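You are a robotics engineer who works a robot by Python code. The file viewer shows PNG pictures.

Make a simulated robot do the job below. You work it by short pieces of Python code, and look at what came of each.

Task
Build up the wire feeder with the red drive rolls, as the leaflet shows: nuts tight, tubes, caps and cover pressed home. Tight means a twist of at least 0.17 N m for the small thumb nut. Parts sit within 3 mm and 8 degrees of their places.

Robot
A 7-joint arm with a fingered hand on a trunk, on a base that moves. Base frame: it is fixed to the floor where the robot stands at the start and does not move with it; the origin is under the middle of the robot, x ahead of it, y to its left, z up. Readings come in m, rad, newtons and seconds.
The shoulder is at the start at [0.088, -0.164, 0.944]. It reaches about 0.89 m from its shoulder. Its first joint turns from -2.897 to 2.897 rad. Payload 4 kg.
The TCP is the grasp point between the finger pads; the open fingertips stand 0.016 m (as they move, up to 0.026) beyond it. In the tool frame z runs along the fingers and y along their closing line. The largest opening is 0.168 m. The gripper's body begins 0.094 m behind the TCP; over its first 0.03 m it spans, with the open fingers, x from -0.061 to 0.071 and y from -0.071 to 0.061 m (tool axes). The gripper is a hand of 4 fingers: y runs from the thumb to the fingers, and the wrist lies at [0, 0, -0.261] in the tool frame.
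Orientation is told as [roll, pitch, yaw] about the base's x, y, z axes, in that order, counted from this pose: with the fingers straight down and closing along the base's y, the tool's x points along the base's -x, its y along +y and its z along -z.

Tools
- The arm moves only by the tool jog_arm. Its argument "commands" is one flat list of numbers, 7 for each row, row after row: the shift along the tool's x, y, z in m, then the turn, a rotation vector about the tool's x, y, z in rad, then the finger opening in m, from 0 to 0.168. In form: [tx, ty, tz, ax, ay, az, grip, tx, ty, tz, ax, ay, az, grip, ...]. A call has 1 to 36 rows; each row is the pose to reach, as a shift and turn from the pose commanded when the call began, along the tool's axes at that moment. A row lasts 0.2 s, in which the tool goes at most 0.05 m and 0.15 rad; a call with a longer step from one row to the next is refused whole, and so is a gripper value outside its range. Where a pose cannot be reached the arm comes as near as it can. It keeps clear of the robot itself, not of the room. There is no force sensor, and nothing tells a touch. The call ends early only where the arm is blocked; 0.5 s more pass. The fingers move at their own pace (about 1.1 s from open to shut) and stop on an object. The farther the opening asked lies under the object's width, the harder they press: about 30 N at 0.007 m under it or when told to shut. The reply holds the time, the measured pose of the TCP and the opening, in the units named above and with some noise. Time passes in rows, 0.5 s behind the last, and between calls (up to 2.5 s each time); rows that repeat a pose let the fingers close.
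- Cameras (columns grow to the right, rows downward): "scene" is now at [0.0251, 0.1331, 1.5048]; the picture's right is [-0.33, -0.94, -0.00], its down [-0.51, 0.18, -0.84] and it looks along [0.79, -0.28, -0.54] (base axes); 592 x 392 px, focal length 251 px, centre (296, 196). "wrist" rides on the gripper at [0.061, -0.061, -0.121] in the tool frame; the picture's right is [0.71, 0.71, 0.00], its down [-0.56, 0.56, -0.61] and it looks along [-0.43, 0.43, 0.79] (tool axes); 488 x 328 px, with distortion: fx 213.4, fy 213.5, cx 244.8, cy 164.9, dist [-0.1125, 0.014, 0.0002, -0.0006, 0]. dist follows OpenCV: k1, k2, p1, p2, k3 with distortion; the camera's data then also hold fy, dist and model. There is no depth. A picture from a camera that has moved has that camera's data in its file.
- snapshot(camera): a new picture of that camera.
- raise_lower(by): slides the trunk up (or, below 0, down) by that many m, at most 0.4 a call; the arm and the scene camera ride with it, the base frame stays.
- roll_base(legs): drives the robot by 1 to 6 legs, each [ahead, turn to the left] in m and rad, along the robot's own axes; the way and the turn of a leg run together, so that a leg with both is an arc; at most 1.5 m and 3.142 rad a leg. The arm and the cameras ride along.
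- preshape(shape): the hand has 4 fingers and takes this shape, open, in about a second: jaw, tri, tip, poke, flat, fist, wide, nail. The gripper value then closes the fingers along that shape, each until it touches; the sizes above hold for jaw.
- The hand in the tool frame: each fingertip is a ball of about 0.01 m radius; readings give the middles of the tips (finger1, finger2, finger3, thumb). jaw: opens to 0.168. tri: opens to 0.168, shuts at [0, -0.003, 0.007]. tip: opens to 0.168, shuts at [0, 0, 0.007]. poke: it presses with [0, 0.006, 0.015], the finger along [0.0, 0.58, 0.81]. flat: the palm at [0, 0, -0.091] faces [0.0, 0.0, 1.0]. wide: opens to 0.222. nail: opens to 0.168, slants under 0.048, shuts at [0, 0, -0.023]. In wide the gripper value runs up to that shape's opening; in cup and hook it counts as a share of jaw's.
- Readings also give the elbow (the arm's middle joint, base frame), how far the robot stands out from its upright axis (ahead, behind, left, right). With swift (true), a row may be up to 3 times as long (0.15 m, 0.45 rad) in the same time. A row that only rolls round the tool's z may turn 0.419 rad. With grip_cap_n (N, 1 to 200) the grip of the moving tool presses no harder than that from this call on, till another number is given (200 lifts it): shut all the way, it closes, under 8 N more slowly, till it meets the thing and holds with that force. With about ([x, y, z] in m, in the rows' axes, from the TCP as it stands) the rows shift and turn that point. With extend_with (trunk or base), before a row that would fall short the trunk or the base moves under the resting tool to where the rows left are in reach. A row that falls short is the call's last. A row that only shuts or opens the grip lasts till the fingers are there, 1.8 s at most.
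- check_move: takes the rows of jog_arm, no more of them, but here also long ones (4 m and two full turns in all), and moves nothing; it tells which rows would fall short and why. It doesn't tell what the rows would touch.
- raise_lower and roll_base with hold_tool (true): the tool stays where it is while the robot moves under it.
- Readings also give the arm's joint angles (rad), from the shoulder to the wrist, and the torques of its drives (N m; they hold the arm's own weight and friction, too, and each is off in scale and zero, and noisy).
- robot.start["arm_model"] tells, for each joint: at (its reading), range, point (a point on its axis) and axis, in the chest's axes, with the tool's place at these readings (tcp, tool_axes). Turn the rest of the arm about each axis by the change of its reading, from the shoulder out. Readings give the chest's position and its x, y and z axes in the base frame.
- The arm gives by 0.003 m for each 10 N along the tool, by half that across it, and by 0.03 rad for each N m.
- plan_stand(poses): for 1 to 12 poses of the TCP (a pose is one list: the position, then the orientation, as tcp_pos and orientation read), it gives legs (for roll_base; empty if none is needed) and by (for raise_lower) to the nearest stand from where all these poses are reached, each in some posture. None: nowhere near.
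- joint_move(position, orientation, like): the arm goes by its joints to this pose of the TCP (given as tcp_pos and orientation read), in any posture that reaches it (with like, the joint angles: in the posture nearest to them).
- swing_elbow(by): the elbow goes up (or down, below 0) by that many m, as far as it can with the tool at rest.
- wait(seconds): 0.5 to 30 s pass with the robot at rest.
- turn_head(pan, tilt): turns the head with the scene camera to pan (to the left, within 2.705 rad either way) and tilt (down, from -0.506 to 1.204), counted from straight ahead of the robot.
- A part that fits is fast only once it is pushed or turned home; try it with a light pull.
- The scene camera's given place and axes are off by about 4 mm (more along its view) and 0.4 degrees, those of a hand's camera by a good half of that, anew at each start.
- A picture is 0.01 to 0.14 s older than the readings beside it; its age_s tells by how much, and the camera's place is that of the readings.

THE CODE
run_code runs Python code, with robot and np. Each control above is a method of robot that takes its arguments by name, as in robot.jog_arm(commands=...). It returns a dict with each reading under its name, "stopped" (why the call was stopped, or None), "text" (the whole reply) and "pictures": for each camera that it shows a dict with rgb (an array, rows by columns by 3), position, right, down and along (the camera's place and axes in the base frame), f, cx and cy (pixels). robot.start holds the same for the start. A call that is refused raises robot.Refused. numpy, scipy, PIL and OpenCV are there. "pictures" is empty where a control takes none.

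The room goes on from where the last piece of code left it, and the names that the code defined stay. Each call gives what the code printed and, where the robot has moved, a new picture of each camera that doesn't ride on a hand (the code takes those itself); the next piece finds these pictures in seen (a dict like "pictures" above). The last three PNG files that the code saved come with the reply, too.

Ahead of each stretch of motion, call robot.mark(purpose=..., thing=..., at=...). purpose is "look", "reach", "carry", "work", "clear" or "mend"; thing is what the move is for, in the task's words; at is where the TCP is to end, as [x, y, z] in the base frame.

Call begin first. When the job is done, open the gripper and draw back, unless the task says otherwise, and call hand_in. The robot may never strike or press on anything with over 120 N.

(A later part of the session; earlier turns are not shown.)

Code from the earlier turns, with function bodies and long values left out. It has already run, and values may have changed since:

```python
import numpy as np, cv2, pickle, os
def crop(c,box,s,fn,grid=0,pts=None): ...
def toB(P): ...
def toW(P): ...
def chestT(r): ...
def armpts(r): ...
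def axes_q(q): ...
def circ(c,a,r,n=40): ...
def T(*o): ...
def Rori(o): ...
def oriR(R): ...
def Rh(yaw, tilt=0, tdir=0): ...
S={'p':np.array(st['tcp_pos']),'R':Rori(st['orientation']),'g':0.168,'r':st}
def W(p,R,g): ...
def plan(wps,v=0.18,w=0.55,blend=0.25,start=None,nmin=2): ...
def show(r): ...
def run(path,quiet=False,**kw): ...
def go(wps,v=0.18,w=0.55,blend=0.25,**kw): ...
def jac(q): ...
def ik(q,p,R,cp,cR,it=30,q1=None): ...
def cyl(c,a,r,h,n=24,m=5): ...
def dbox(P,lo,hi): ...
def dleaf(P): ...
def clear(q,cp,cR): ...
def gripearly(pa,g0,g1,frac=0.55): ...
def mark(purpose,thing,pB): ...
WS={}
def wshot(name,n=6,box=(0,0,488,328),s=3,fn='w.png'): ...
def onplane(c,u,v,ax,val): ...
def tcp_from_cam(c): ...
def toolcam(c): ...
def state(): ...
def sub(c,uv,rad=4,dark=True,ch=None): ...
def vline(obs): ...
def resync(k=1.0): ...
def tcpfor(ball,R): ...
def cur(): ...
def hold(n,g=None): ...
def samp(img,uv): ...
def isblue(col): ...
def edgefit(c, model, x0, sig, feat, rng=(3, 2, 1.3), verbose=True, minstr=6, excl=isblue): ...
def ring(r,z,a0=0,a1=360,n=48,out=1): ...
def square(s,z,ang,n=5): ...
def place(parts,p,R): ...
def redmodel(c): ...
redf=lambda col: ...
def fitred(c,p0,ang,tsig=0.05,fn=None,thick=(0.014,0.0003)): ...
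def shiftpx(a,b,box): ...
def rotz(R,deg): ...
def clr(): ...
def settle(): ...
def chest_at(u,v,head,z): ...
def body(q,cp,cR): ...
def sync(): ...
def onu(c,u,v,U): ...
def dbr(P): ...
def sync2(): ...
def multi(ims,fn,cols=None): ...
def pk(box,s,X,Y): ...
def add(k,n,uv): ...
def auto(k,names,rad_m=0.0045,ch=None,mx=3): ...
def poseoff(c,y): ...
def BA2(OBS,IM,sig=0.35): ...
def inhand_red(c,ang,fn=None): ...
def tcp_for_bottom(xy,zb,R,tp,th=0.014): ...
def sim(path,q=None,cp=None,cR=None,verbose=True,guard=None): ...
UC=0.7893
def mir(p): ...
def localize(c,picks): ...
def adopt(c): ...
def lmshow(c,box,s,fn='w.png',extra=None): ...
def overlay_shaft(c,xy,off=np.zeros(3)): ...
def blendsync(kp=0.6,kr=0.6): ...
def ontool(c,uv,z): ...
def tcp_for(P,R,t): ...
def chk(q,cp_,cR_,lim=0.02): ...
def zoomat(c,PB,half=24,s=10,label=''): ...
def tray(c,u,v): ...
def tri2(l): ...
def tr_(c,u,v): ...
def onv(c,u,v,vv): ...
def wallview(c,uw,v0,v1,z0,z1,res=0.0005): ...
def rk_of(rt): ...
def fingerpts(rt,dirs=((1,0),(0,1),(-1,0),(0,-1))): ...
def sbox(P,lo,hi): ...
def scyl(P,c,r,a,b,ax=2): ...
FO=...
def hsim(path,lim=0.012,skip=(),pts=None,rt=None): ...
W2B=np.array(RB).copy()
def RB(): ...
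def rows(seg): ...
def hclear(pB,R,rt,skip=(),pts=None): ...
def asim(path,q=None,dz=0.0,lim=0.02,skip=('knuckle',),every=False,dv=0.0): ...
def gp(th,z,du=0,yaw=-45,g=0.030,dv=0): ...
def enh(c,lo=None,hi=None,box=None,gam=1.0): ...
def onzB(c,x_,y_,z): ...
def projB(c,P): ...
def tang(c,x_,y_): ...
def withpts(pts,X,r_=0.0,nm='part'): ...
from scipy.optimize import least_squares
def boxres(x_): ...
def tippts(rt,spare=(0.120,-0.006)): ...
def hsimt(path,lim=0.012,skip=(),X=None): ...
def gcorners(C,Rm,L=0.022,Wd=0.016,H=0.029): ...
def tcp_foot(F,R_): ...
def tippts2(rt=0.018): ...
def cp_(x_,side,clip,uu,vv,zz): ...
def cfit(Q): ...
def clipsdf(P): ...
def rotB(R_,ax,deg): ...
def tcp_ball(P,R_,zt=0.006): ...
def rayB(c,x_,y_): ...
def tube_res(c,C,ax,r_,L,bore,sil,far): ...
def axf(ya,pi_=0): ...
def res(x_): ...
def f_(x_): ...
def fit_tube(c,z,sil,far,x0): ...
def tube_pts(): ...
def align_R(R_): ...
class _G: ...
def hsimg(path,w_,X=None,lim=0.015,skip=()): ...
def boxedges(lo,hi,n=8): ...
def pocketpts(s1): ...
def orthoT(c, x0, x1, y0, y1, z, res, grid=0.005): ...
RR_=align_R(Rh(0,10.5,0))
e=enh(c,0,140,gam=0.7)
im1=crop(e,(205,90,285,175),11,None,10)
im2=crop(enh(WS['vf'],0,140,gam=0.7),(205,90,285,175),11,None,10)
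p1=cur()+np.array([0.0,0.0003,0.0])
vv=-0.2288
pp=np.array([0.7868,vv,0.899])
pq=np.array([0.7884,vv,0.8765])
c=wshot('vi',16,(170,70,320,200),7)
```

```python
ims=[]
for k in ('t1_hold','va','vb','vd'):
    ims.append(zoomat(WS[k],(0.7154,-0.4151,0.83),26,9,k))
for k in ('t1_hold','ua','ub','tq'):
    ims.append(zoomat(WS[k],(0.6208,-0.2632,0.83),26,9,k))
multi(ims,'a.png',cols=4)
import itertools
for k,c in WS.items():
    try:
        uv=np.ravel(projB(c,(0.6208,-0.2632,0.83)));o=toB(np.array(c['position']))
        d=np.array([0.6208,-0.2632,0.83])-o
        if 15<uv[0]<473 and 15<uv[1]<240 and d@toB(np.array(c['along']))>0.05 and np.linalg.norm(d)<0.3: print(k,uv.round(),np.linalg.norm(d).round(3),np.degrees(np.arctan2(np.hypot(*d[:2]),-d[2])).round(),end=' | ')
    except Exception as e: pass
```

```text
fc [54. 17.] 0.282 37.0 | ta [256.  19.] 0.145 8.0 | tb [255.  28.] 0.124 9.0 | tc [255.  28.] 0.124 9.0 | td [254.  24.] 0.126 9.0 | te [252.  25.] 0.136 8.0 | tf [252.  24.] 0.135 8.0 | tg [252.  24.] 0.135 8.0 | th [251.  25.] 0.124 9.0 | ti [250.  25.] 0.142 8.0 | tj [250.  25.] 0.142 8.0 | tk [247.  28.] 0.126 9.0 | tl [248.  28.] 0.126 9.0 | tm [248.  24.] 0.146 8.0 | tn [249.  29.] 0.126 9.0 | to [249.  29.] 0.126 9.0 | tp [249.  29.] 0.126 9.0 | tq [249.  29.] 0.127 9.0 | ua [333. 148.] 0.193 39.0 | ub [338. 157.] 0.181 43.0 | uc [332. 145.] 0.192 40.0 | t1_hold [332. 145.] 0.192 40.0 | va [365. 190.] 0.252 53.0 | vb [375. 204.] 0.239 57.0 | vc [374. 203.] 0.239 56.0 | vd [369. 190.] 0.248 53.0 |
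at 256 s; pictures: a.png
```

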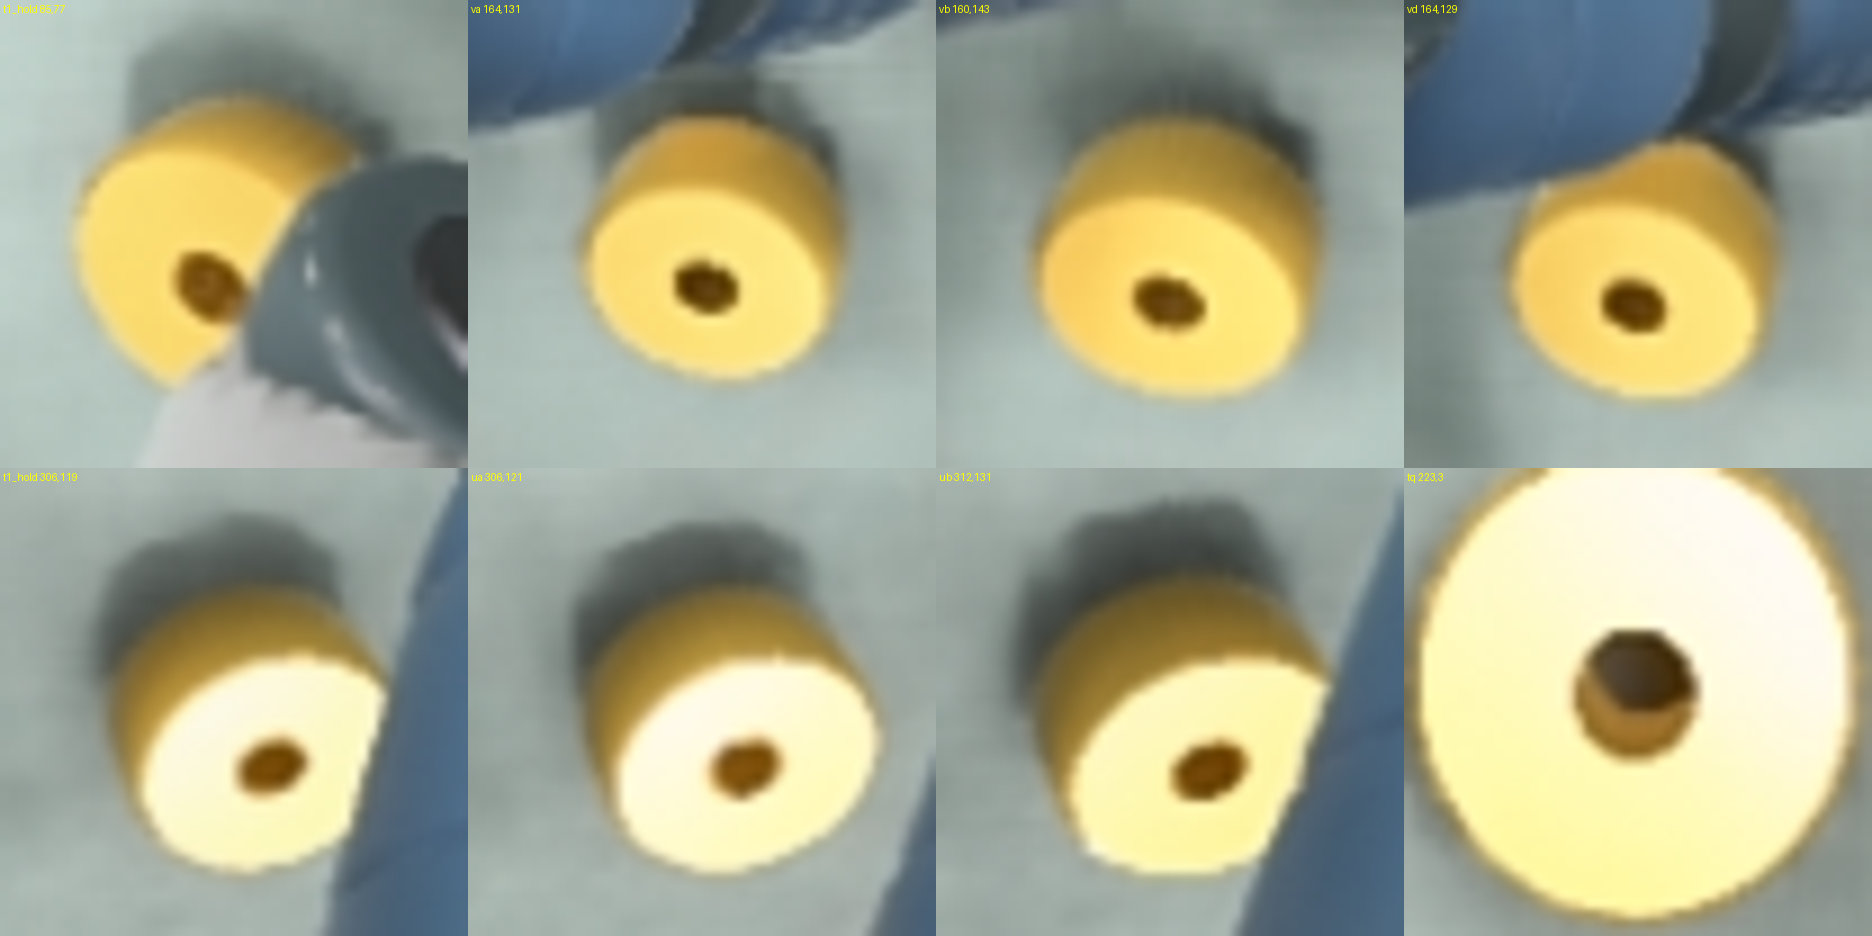

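```python
def cylfit(c,hole,rim,base,x0,zb=0.82):
    def f(x):
        u,v,r_,h=x;R_=[]
        if hole is not None: R_+=list(onzB(c,*hole,zb+h)[:2]-[u,v])
        for p_ in rim: R_.append(np.linalg.norm(onzB(c,*p_,zb+h)[:2]-[u,v])-r_)
        for p_ in base: R_.append(np.linalg.norm(onzB(c,*p_,zb)[:2]-[u,v])-r_)
        return np.array(R_)*1000
    s_=least_squares(f,x0,x_scale=0.001);print(s_.x,s_.fun.round(1));return s_.x
cylfit(WS['vb'],(185.3,176.1),[(171.1,173.1),(183.3,164.4),(199.9,177.5),(188.3,186.8)],[(186.6,155.3),(197.7,159.7),(176.6,159.2)],[0.715,-0.415,0.013,0.015])
cylfit(WS['va'],(189.9,162.4),[(176.9,159.6),(188.2,151.3),(203.6,163.3),(192.6,172.7)],[(190.4,143.3)],[0.715,-0.415,0.013,0.015])
cylfit(WS['ua'],(336.4,153.8),[(321.8,156.8),(339.6,141.5),(351.3,150.7),(333.5,165.7)],[(334.6,133.7),(322.4,139.6)],[0.62,-0.263,0.013,0.015])
T((WS['ua'],336.4,153.8),(WS['tq'],248.3,27.7))
for z in (0.834,0.835,0.836):
    print(z,onzB(WS['tq'],248.3,27.7,z),np.linalg.norm(onzB(WS['tq'],224.3,26.1,z)-onzB(WS['tq'],272.4,27.2,z)),np.linalg.norm(onzB(WS['tq'],241.5,27.5,z)-onzB(WS['tq'],255.2,27.5,z)))
```

```text
[ 0.7201 -0.4126  0.0124  0.0121] [ 0.1 -0.1 -0.4  0.3 -0.2  0.3  0.2 -0.2 -0.1]
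[ 0.7188 -0.4129  0.0123  0.0126] [ 0.1 -0.2 -0.3  0.2 -0.   0.1 -0. ]
[ 0.6218 -0.2569  0.0126  0.012 ] [-0.  -0.2 -0.1 -0.  -0.1  0.2  0.2 -0.2]
[ 0.6201 -0.2621  0.8379] [[0.7, -0.4], [0.9, 1.0]]
0.834 [ 0.6197 -0.2625  0.834 ] 0.023887056754360203 0.006809113465265179
0.835 [ 0.6197 -0.2624  0.835 ] 0.023688820100482025 0.006752605211313731
0.836 [ 0.6196 -0.2622  0.836 ] 0.023490583446603968 0.006696096957362146
at 256 s; pictures: none, as the robot has not moved
```

```python
T((WS['t1_hold'],108.1,108.5),(WS['vb'],185.3,176.1),(WS['va'],189.9,162.4))
T((WS['t1_hold'],108.1,108.5),(WS['vd'],164+230/9-.5,129+306/9-.5))
T((WS['ub'],312+274/9-.5,131+303/9-.5),(WS['tq'],248.3,27.7))
# who sees nutB
for k,c in WS.items():
    try:
        P_=np.array((0.717,-0.414,0.835));uv=np.ravel(projB(c,P_));o=toB(np.array(c['position']))
        d=P_-o
        if 15<uv[0]<473 and 15<uv[1]<240 and d@toB(np.array(c['along']))>0.05 and np.linalg.norm(d)<0.35: print(k,uv.round(),d.round(2),end=' | ')
    except Exception as e: pass
print()
multi([crop(WS[k],(0,0,488,328),2,None,20) for k in ('tq','t1_hold','va','ve')],'a.png',cols=2)
```

```text
[ 0.716  -0.4142  0.8363] [[0.1, -0.2], [0.1, -0.1], [-0.1, 0.2]]
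[ 0.7157 -0.414   0.8376] [[-0.4, 0.5], [0.3, -0.4]]
[ 0.6201 -0.2621  0.8378] [[0.7, -0.4], [0.9, 1.0]]
fa [ 72. 124.] [ 0.07 -0.26 -0.22] | fb [ 76. 122.] [ 0.07 -0.25 -0.22] | r1j [239.  46.] [ 0.07 -0.02 -0.22] | ta [230. 207.] [ 0.11 -0.17 -0.14] | tb [227. 225.] [ 0.11 -0.17 -0.12] | tc [227. 225.] [ 0.11 -0.17 -0.12] | td [227. 221.] [ 0.11 -0.17 -0.12] | te [232. 218.] [ 0.11 -0.17 -0.13] | tf [232. 218.] [ 0.11 -0.17 -0.13] | tg [232. 218.] [ 0.11 -0.17 -0.13] | th [230. 226.] [ 0.11 -0.17 -0.12] | ti [231. 214.] [ 0.11 -0.17 -0.14] | tj [231. 214.] [ 0.11 -0.17 -0.14] | tk [229. 226.] [ 0.11 -0.17 -0.12] | tl [229. 226.] [ 0.11 -0.17 -0.12] | tm [231. 211.] [ 0.11 -0.17 -0.14] | tn [230. 228.] [ 0.11 -0.17 -0.12] | to [230. 228.] [ 0.11 -0.17 -0.12] | tp [230. 228.] [ 0.11 -0.17 -0.12] | tq [230. 227.] [ 0.11 -0.17 -0.12] | ua [112. 109.] [ 0.12 -0.03 -0.14] | ub [ 98. 119.] [ 0.12 -0.03 -0.13] | uc [109. 109.] [ 0.12 -0.03 -0.14] | t1_hold [109. 109.] [ 0.12 -0.03 -0.14] | va [190. 162.] [ 0.12  0.05 -0.15] | vb [185. 176.] [ 0.12  0.05 -0.13] | vc [185. 174.] [ 0.12  0.05 -0.13] | vd [189. 161.] [ 0.12  0.05 -0.14] | 
at 256 s; pictures: a.png
```

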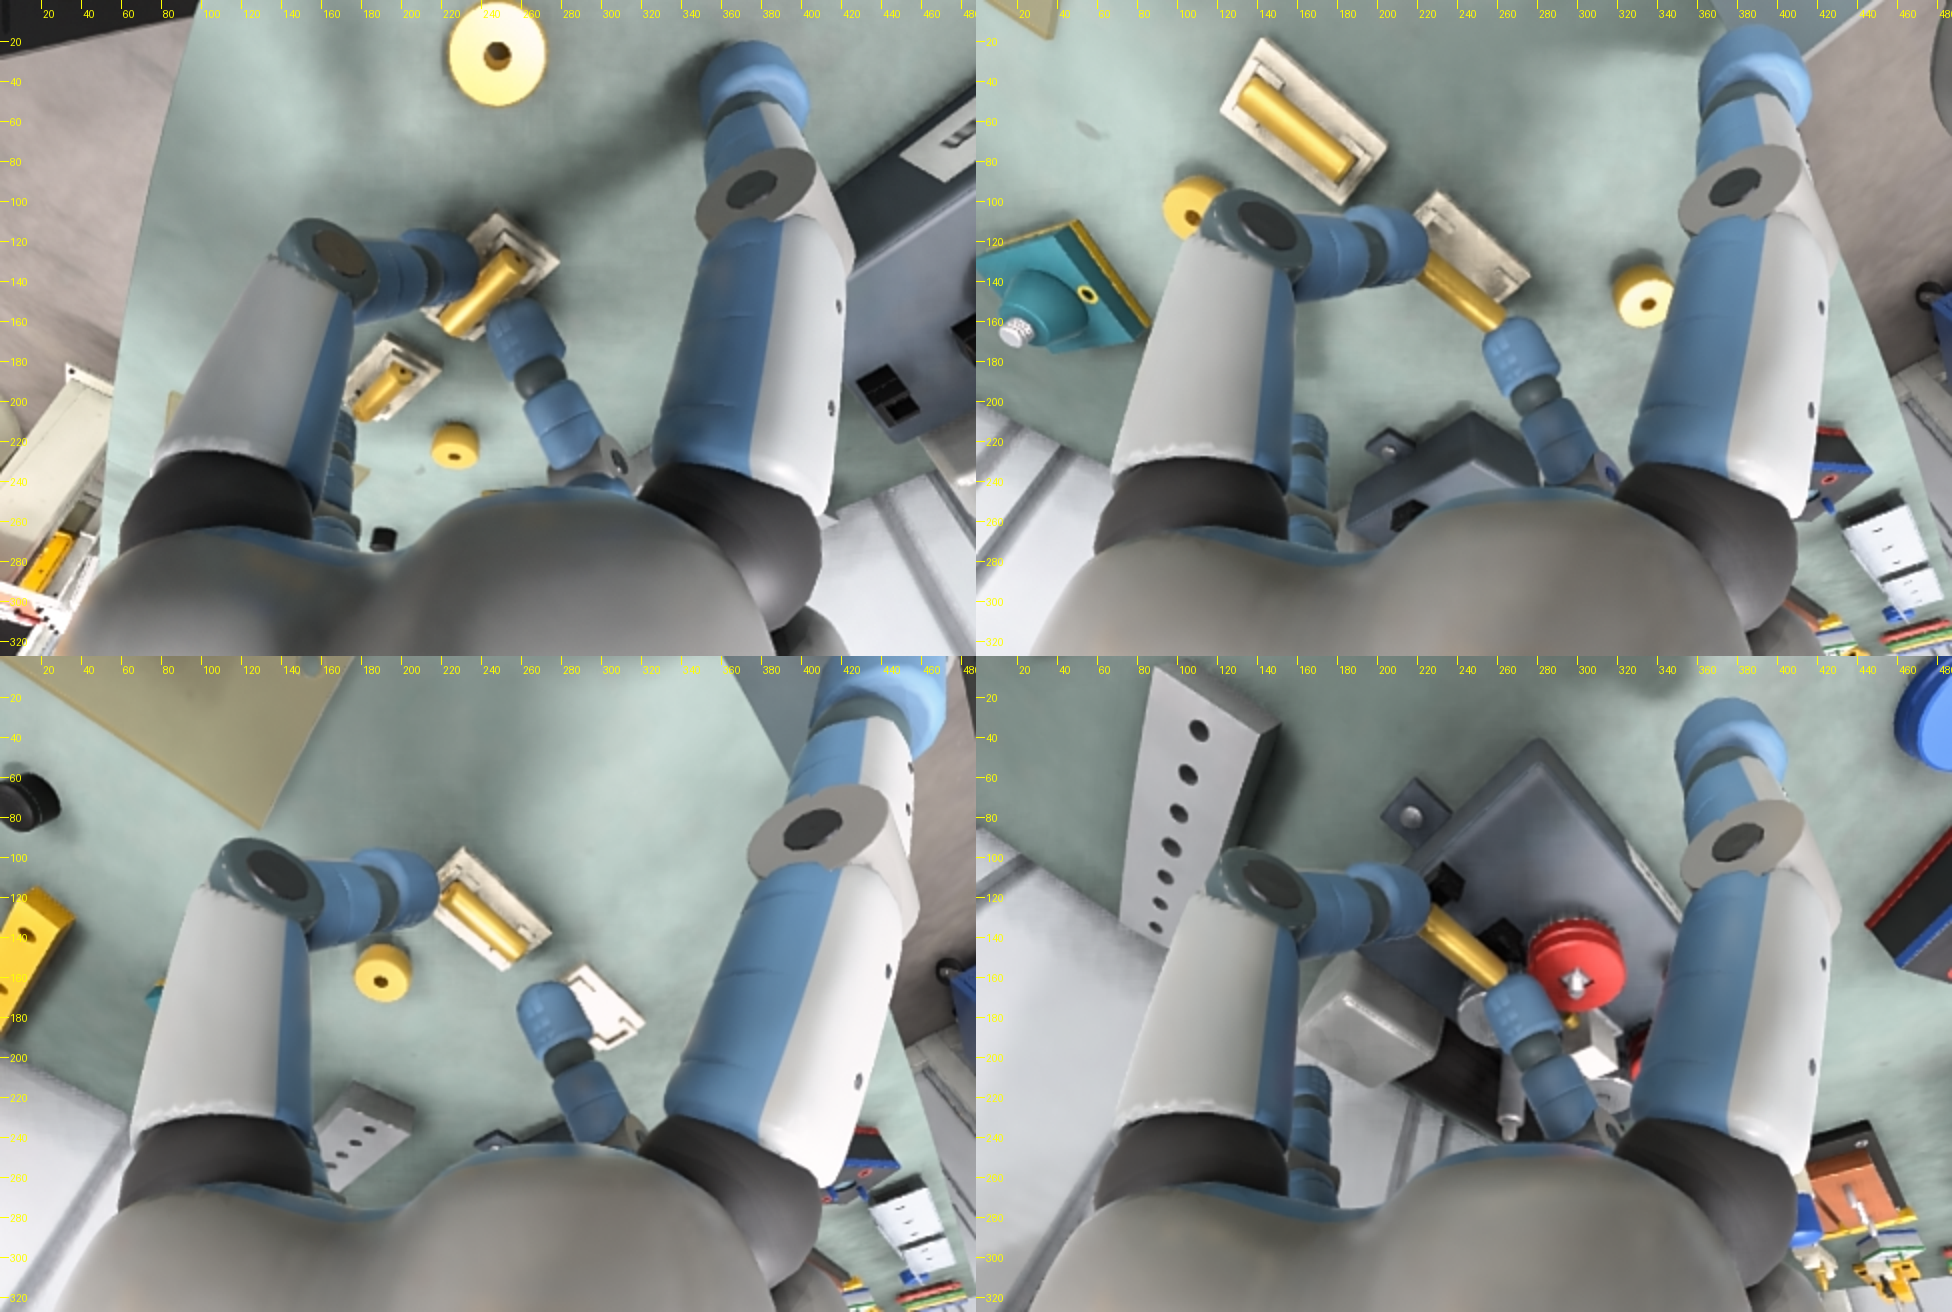

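```python
NA=np.array([0.6201,-0.2621]);NB=np.array([0.7158,-0.4142])
SHL=np.array([0.7688,-0.1064]);SHR=np.array([0.7688,-0.1864])
FO['tubeL']=lambda P:scyl(P,(UC,0.8695),0.0056,-0.0834,-0.0434,1)
FO['tubeR']=lambda P:scyl(P,(UC,0.8695),0.0056,-0.2492,-0.2092,1)
FO['tube2']=lambda P:sbox(P,(0.65,-0.427,0.82),(0.68,-0.30,0.831))
for sh,y0 in ((SHL,-50),(SHR,20)):
    print(sh)
    for th in (8,4,0,-10,-30,-50,-60,-64,-68):
        R_=rotz(Rh(y0,6.5,30),th);p_=tcp_ball(np.r_[sh,0.8895],R_)
        o1=hclear(p_,R_,0.0195);o2=hclear(p_,R_,0.0245)
        print(th,{k:(o1[k][0],o2[k][0]) for k in o1 if o2[k][0]<0.005 and k not in('rFL','rFR')})
    for th in (0,-30,-60):
        R_=rotz(Rh(y0,6.5,30),th);p_=tcp_ball(np.r_[sh,0.8895],R_)
        asim(plan([W(p_,R_,0.03)]))
```

```text
[ 0.7688 -0.1064]
8 {'postF': (-0.0031, -0.0049), 'guide': (0.0065, 0.0038)}
4 {'postF': (-0.0009, -0.0022), 'guide': (0.0055, 0.0027)}
0 {'postF': (0.0017, 0.0008), 'guide': (0.0047, 0.0016)}
-10 {'guide': (0.003, -0.0006)}
-30 {'guide': (0.0044, 0.0009)}
-50 {}
-60 {'postF': (0.0027, 0.0005)}
-64 {'postF': (0.0014, -0.0012)}
-68 {'postF': (0.0006, -0.0022)}
n 11 q [ 1.47  0.02 -0.09  1.95 -0.13  1.18 -0.5 ] e 0.0 {'shelf/j6': (0.007, 10), 'leaf/j6': (0.0068, 10)}
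n 16 q [ 1.37  0.08 -0.1   1.96  0.03  1.17 -0.09] e 0.0 {'shelf/j6': (0.0146, 14), 'leaf/j6': (0.0146, 14)}
n 20 q [ 1.27  0.15 -0.07  1.93  0.19  1.19  0.32] e 0.0 {'shelf/j6': (0.0124, 19), 'leaf/j6': (0.0122, 19)}
[ 0.7688 -0.1864]
8 {'postF': (0.0006, -0.0022)}
4 {'postF': (0.0014, -0.0012)}
0 {'postF': (0.0027, 0.0005)}
-10 {}
-30 {'guide': (0.0044, 0.0009)}
-50 {'guide': (0.003, -0.0006)}
-60 {'postF': (0.0017, 0.0008), 'guide': (0.0047, 0.0016)}
-64 {'postF': (-0.0009, -0.0022), 'guide': (0.0055, 0.0027)}
-68 {'postF': (-0.0031, -0.0049), 'guide': (0.0065, 0.0038)}
n 6 q [ 1.76 -0.16 -0.09  1.95 -0.16  1.18 -1.81] e 0.0 {'shelf/j6': (0.0095, 5), 'leaf/j6': (0.0094, 5)}
n 5 q [ 1.66 -0.09 -0.12  1.98 -0.    1.17 -1.4 ] e 0.0 {'shelf/j6': (0.0164, 2), 'leaf/j6': (0.015, 1)}
n 9 q [ 1.56 -0.02 -0.1   1.96  0.16  1.18 -0.99] e 0.0 {'shelf/j6': (0.0093, 8), 'leaf/j6': (0.0093, 8)}
at 256 s; pictures: none, as the robot has not moved
```

```python
RnL=rotz(Rh(-50,6.5,30),-1)
Rm=Rh(-30,8,18)
pm=np.array([0.70,-0.245,0.935])
pa=plan([W((0.7868,-0.2295,0.905),RR_,0),W((0.765,-0.235,0.935),Rh(-5,10,3),0.0),W(pm,Rm,0.0)],v=0.18,blend=0.22)
hsimt(pa[1:],0.015);asim(pa)
print(hclear(pm,Rm,0.094))
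print(robot.check_move(commands=rows(pa+[W(np.r_[NA,0.86],RnL,0.036)]))['text'][:60])
```

```text
{'rFR': (0.0052, 'f0d0.1', 0), 'rRR': (0.0072, 'f0d0.1', 0), 'clips': (0.0024, 'f1d0.0', 0), 'tubeR': (-0.0032, 'f1d0.0', 0)}
n 9 q [ 1.84  0.01 -0.36  2.07 -0.31  1.31 -1.03] e 0.0 {'shelf/j6': (0.0164, 1), 'leaf/j6': (0.015, 0)}
{'motor': (0.1208, 'f1d0.0'), 'gearbox': (0.0928, 'f2d0.0'), 'deck': (0.0725, 'f1d0.0'), 'wall': (0.1978, 'f2d0.0'), 'bench': (0.089, 'f3d0.0'), 'postF': (0.0224, 'f1d0.0'), 'postR': (0.083, 'f1d0.0'), 'rFL': (0.0648, 'f1d0.0'), 'rFR': (0.0506, 'f1d0.0'), 'rRL': (0.08, 'f1d0.0'), 'rRR': (0.068, 'f1d0.0'), 'torch': (0.2175, 'f1d0.0'), 'cube': (0.0932, 'f0d0.0'), 'guide': (0.0538, 'f1d0.0'), 'clips': (0.0685, 'f2d0.0'), 'nutA': (0.0884, 'f0d0.0'), 'nutB': (0.1157, 'f3d0.0'), 'blue': (0.0758, 'f0d0.0'), 'tube2': (0.078, 'f3d0.0'), 'teal': (0.1374, 'f2d0.0'), 'bar': (0.0832, 'f2d0.0'), 'tubeL': (0.1001, 'f1d0.0'), 'tubeR': (0.0661, 'f2d0.0')}
every row is in reach
fingertips at the last pose, as now be
at 256 s; pictures: scene
```

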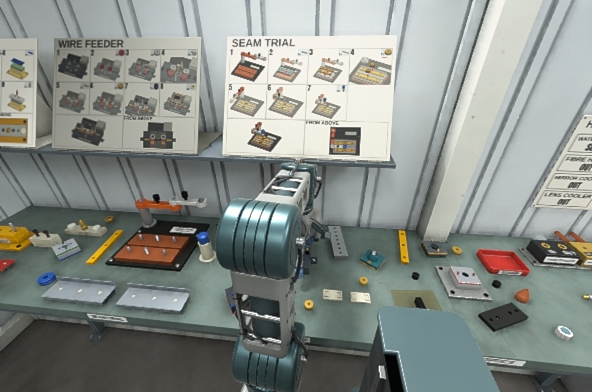

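```python
mark('clear','brass tube',pm)
run(pa)
mark('reach','small thumb nut',np.r_[NA,0.84])
r_=robot.preshape(shape='jaw');S['g']=0.168;S['r']=r_;show(r_)
c=wshot('wa',12)
```

```text
t 258.4 tcpB [ 0.7011 -0.2462  0.9375] err [ 1.0681 -1.2113  2.5   ] rot [-0.2803  1.6228 -0.1393] w 0.0003 stop None
  q [1.859, -0.016, -0.365, 2.056, -0.314, 1.323, -1.014] tau [-0.74, 0.1, -2.52, -9.15, 0.02, -0.07, -0.05] chest z 0.936
  tips [[0.0975, 0.0007, 0.0041], [-0.0006, 0.0094, 0.0073], [-0.0972, -0.0004, 0.0048], [0.0001, -0.0056, 0.0055]]
t 259.3 tcpB [ 0.7014 -0.2459  0.9374] err [ 1.4148 -0.8509  2.4   ] rot [-1.496   3.4906 -0.3227] w 0.1681 stop None
  q [1.859, -0.016, -0.361, 2.054, -0.314, 1.323, -1.016] tau [-0.13, 0.05, -2.7, -8.74, 0.0, -0.18, -0.04] chest z 0.936
  tips [[0.0936, 0.0004, 0.0059], [-0.0002, 0.0898, 0.0083], [-0.0933, -0.0003, 0.007], [-0.0003, -0.0873, 0.0089]]
at 259 s; pictures: scene, w.png
```

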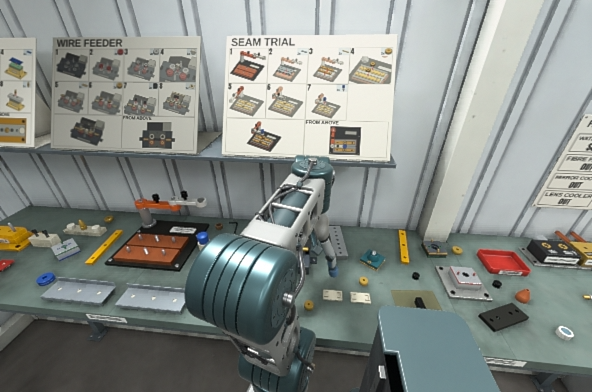

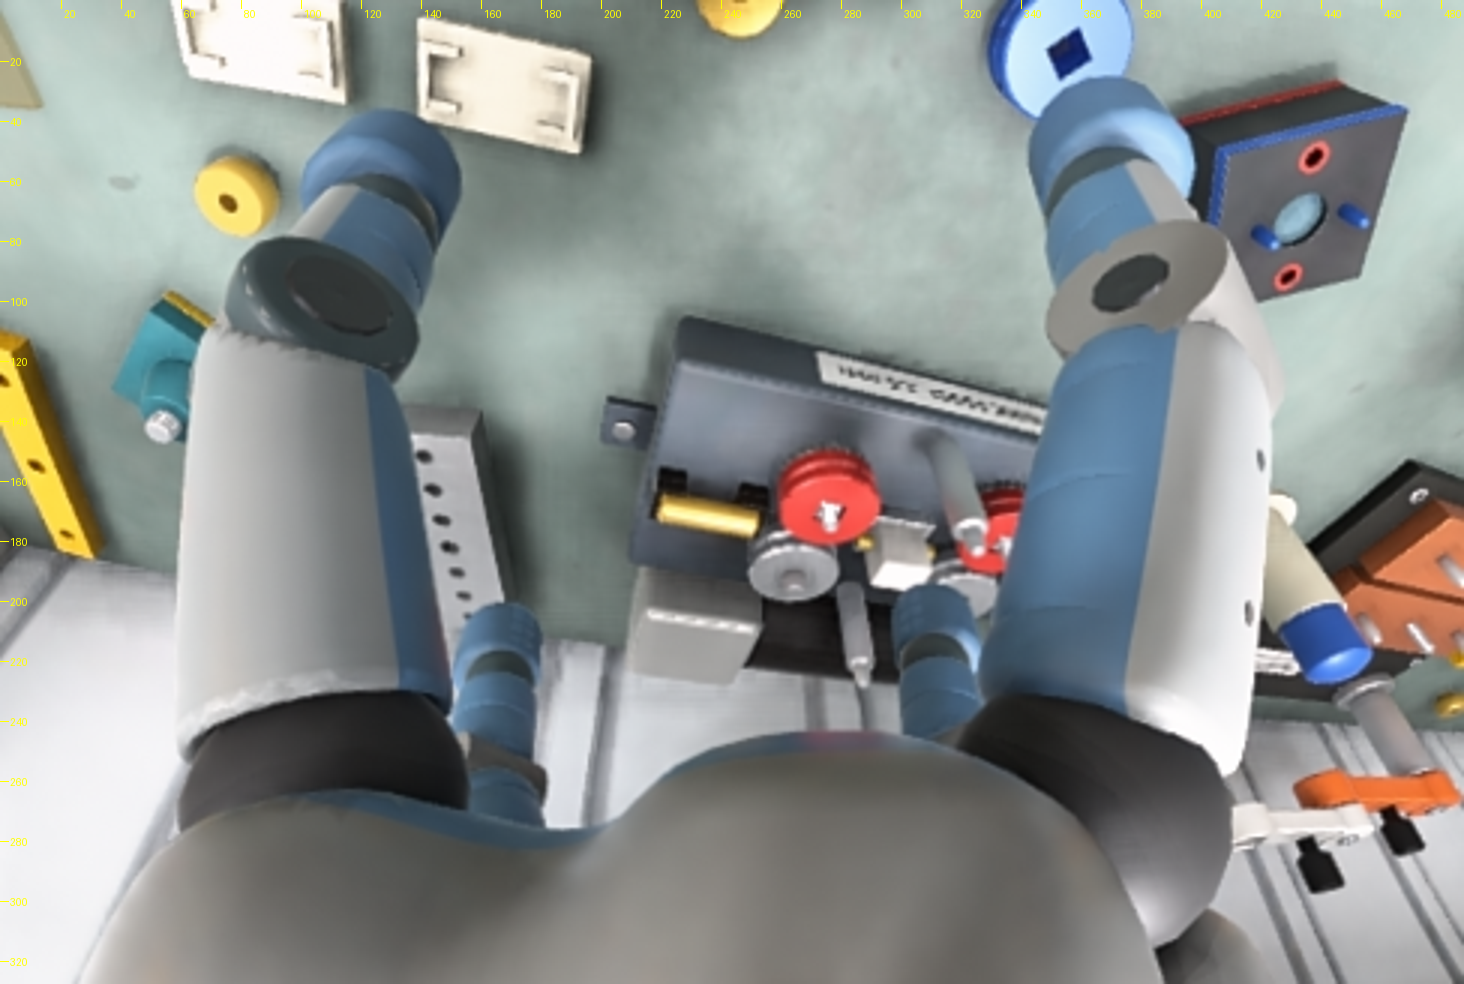

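```python
pg=tcp_ball(np.r_[NA,0.8335],RnL,0.0065)
hA=pg+[0,0,0.02]
pa=plan([W(hA+[0.004,0.001,0.03],RnL,0.036),W(hA,RnL,0.036)],v=0.14,blend=0.22)
hsim(pa);asim(pa)
mark('reach','small thumb nut',pg)
run(pa);state()
c=wshot('wb',12,(170,70,320,200),8)
```

```text
{'nutA': (0.0098, 'f3d0.0', 8)}
n 9 q [ 1.92  0.06 -0.61  2.49 -0.24  1.18 -0.87] e 0.0 {}
t 261.6 tcpB [ 0.6186 -0.2633  0.8598] err [-0.8895 -0.8011 -0.1582] rot [ 2.0837  0.0592 -1.2588] w 0.0396 stop None
  q [1.937, 0.047, -0.613, 2.491, -0.244, 1.183, -0.869] tau [-0.54, -0.18, -0.87, -8.99, 0.01, 0.02, -0.05] chest z 0.936
  tips [[0.0293, 0.0002, 0.0076], [-0.0004, 0.0302, 0.0076], [-0.031, 0.0002, 0.0068], [-0.0002, -0.0302, 0.0067]]
settled [ 0.6174 -0.2628  0.8609] err mm [-2.0747 -0.3133  0.9372] rot mrad [ 1.4311 -0.8882 -0.5919]
at 262 s; pictures: scene, w.png
```

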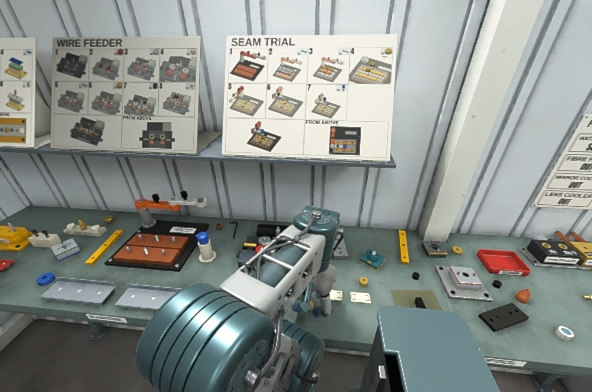

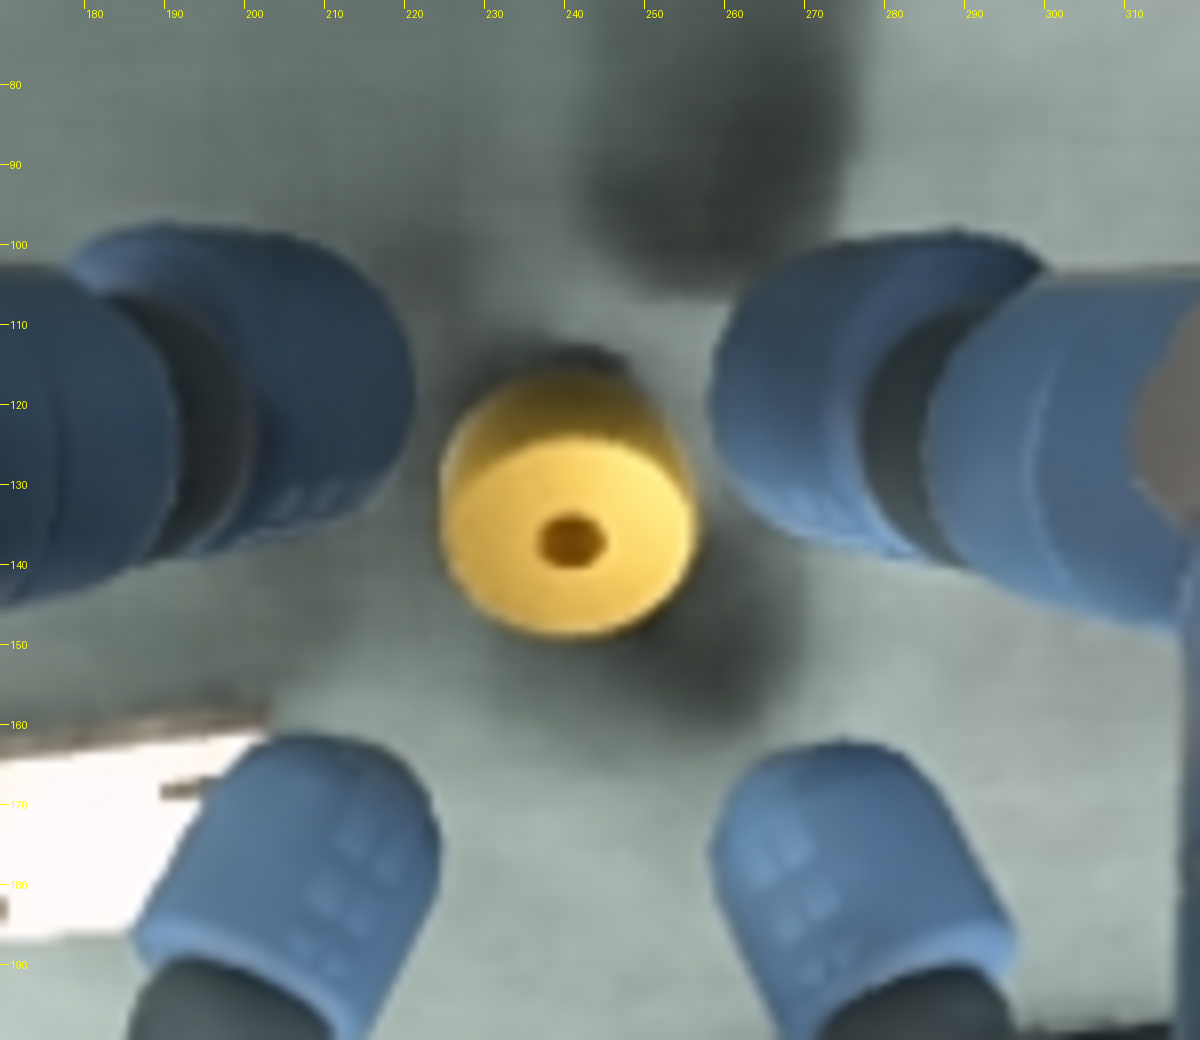

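```python
n_=onzB(c,241.0,137.0,0.837);pc=toB(tcp_from_cam(c)[0]);print(n_,pc)
print(np.linalg.norm(onzB(c,224.2,136,0.837)-onzB(c,256.5,136,0.837)))
cylfit(c,(241.0,137.0),[(224.2,136),(256.5,136),(241,123.3),(240.5,149)],[(241,115.2)],[0.62,-0.262,0.012,0.012],0.825)
pg=tcp_ball(np.r_[n_[:2],0.8335],RnL,0.0065);print(pg,cur())
```

```text
[ 0.6207 -0.2617  0.837 ] [ 0.6174 -0.2628  0.8609]
0.025239818881390454
[ 0.6207 -0.262   0.0125  0.0117] [ 0.2  0.3  0.3  0.  -0.1 -0.2 -0. ]
[ 0.62  -0.262  0.84 ] [ 0.6195 -0.2625  0.86  ]
at 262 s; pictures: none, as the robot has not moved
```

```python
pg=tcp_ball(np.r_[0.6203,-0.2618,0.8335],RnL,0.0065)
run(plan([W(pg+[0,0,0.008],RnL,0.036),W(pg,RnL,0.036)],v=0.06,blend=0.1));state()
c=wshot('wc',12,(190,90,290,190),10)
```

```text
t 262.5 tcpB [ 0.6197 -0.2625  0.8409] err [ 0.0129 -0.3301  0.9418] rot [ 0.828   1.6154 -1.2965] w 0.035 stop None
  q [1.927, 0.04, -0.586, 2.546, -0.201, 1.105, -0.899] tau [-0.83, -0.43, -0.77, -7.33, -0.1, -0.28, -0.07] chest z 0.9361
  tips [[0.0281, -0.0004, 0.008], [-0.0002, 0.0267, 0.0075], [-0.0286, -0.0004, 0.0068], [0.0002, -0.0272, 0.007]]
settled [ 0.6195 -0.2629  0.8387] err mm [-0.1097 -0.7829 -1.2915] rot mrad [ 0.2943  0.4711 -1.198 ]
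at 263 s; pictures: scene, w.png
```

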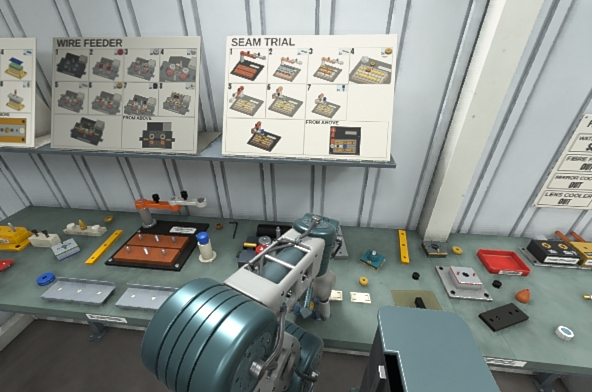

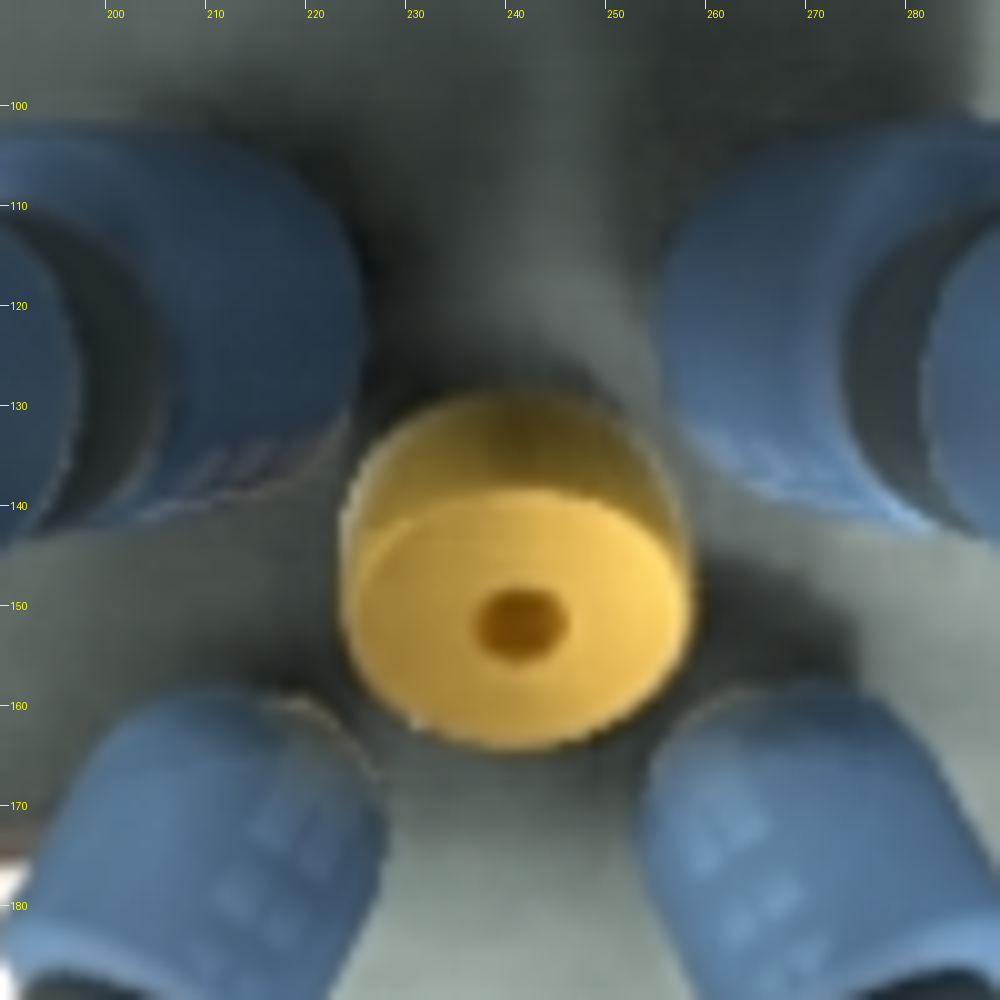

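```python
for z in (0.001,0.002,0.003,0.004): print(z,np.ravel(ontool(c,(241.2,151.6),z)))
run([W(cur(),RnL,0),W(cur(),RnL,0)],grip_cap_n=12);state()
c=wshot('wd',12,(190,90,290,190),10)
```

```text
0.001 [ 0.001  -0.0006  0.001 ]
0.002 [ 0.0005 -0.0001  0.002 ]
0.003 [0.     0.0003 0.003 ]
0.004 [-0.0005  0.0008  0.004 ]
t 263.8 tcpB [ 0.6199 -0.2631  0.8399] err [ 0.2374 -0.9622 -0.0582] rot [ 0.828   1.6154 -1.2965] w 0.0189 stop None
  q [1.927, 0.04, -0.588, 2.548, -0.201, 1.101, -0.901] tau [0.03, 0.07, -0.72, -8.6, -0.17, -0.1, -0.02] chest z 0.936
  tips [[0.0192, 0.0001, 0.0071], [-0.0005, 0.0189, 0.0071], [-0.0192, -0.0001, 0.0061], [-0.0002, -0.0191, 0.0071]]
settled [ 0.6196 -0.2623  0.8381] err mm [-0.0759 -0.1714 -1.838 ] rot mrad [ 1.575  -1.1485 -0.7197]
at 264 s; pictures: scene, w.png
```

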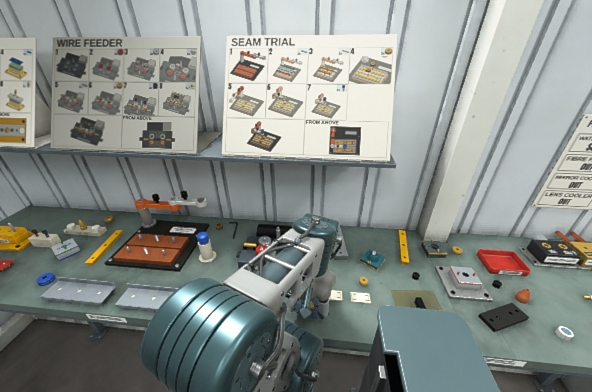

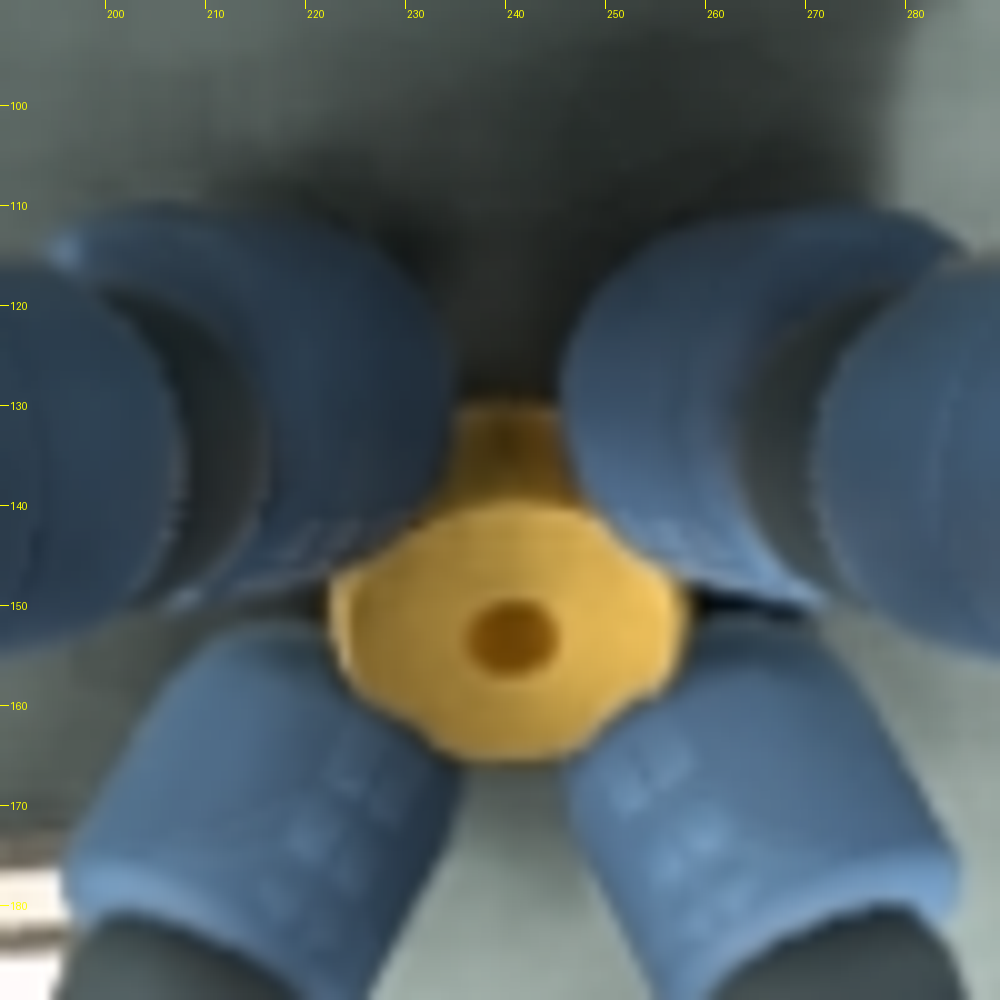

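```python
up_t=(W2B@RnL).T@np.array([0,0,1.]);print('up in tool',up_t)
for z in (0.0,0.001,0.002,0.003): 
    q_=np.ravel(ontool(c,(240.4,153.0),z)); print(z,q_,'axis at ball level',q_+up_t*((0.0066-z)/up_t[2]))
def nut_pts(top_t,up_t,h=0.017):
    e1=np.cross(up_t,[1,0,0.]);e1/=np.linalg.norm(e1);e2=np.cross(up_t,e1)
    return np.array([top_t-up_t*a+r_*(e1*np.cos(t)+e2*np.sin(t)) for a,r_ in((0,.012),(.012,.012),(h,.007)) for t in np.linspace(0,2*np.pi,12,endpoint=False)])
nt_t=np.ravel(ontool(c,(240.4,153.0),0.0018))
hL=np.r_[SHL,0.905]-(W2B@RnL)@nt_t;print(hL)
pa=plan([W(cur()+[0.002,0.003,0.03],RnL,0),W((0.66,-0.19,0.915),RnL,0),W((0.735,-0.105,0.932),RnL,0),W(hL+[0,0,0.016],RnL,0),W(hL,RnL,0)],v=0.17,blend=0.22)
hsim(pa,0.012,('nutA',),withpts(fingerpts(0.0191),nut_pts(nt_t,up_t)),0.0191);asim(pa)
```

```text
up in tool [-0.0197  0.1115 -0.9936]
0.0 [ 0.0003 -0.0006  0.    ] axis at ball level [ 0.0004 -0.0014  0.0066]
0.001 [-0.0002 -0.0002  0.001 ] axis at ball level [-0.0001 -0.0008  0.0066]
0.002 [-0.0007  0.0003  0.002 ] axis at ball level [-0.0006 -0.0002  0.0066]
0.003 [-0.0012  0.0008  0.003 ] axis at ball level [-0.0011  0.0004  0.0066]
[ 0.7681 -0.1062  0.9068]
{'bench': (0.0033, 'part', 0), 'postF': (0.0045, 'f2d0.0', 7), 'rFL': (0.0046, 'part', 10), 'guide': (0.0118, 'f2d0.0', 10)}
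n 11 q [ 1.48  0.   -0.1   1.92 -0.13  1.22 -0.47] e 0.0 {'shelf/j6': (0.0068, 10), 'leaf/j6': (0.0068, 10), 'shelf/neck': (0.0135, 9), 'leaf/neck': (0.0126, 9)}
at 264 s; pictures: none, as the robot has not moved
```

```python
pa=plan([W(cur()+[0.002,0.003,0.03],RnL,0),W((0.655,-0.185,0.918),RnL,0),W((0.730,-0.098,0.936),RnL,0),W(hL+[-0.001,0,0.016],RnL,0),W(hL,RnL,0)],v=0.17,blend=0.22)
hsim(pa,0.012,('nutA',),withpts(fingerpts(0.0191),nut_pts(nt_t,up_t)),0.0191)
mark('carry','small thumb nut',hL)
run(pa);state()
c=wshot('we',16,fn=None)
lmshow(c,(60,0,420,250),4,'b.png')
crop(c,(190,90,290,190),9,'a.png',10)
```

```text
{'bench': (0.0028, 'part', 0), 'postF': (0.0073, 'f3d0.4', 11), 'rFL': (0.0046, 'part', 11), 'guide': (0.0118, 'f2d0.0', 11)}
t 266.5 tcpB [ 0.768  -0.1063  0.9063] err [-0.1166 -0.1727 -0.4527] rot [ 0.828   1.6154 -1.2965] w 0.0196 stop None
  q [1.468, 0.023, -0.098, 1.915, -0.14, 1.218, -0.473] tau [-0.4, -0.13, -5.08, -8.74, 0.07, -0.22, -0.07] chest z 0.936
  tips [[0.0192, 0.0001, 0.0071], [-0.0005, 0.0189, 0.0071], [-0.019, 0.0004, 0.006], [0.0, -0.0192, 0.0057]]
settled [ 0.7687 -0.1068  0.904 ] err mm [ 0.5903 -0.6415 -2.7364] rot mrad [ 0.4168  2.0253 -1.2701]
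at 267 s; pictures: scene, b.png, a.png
```

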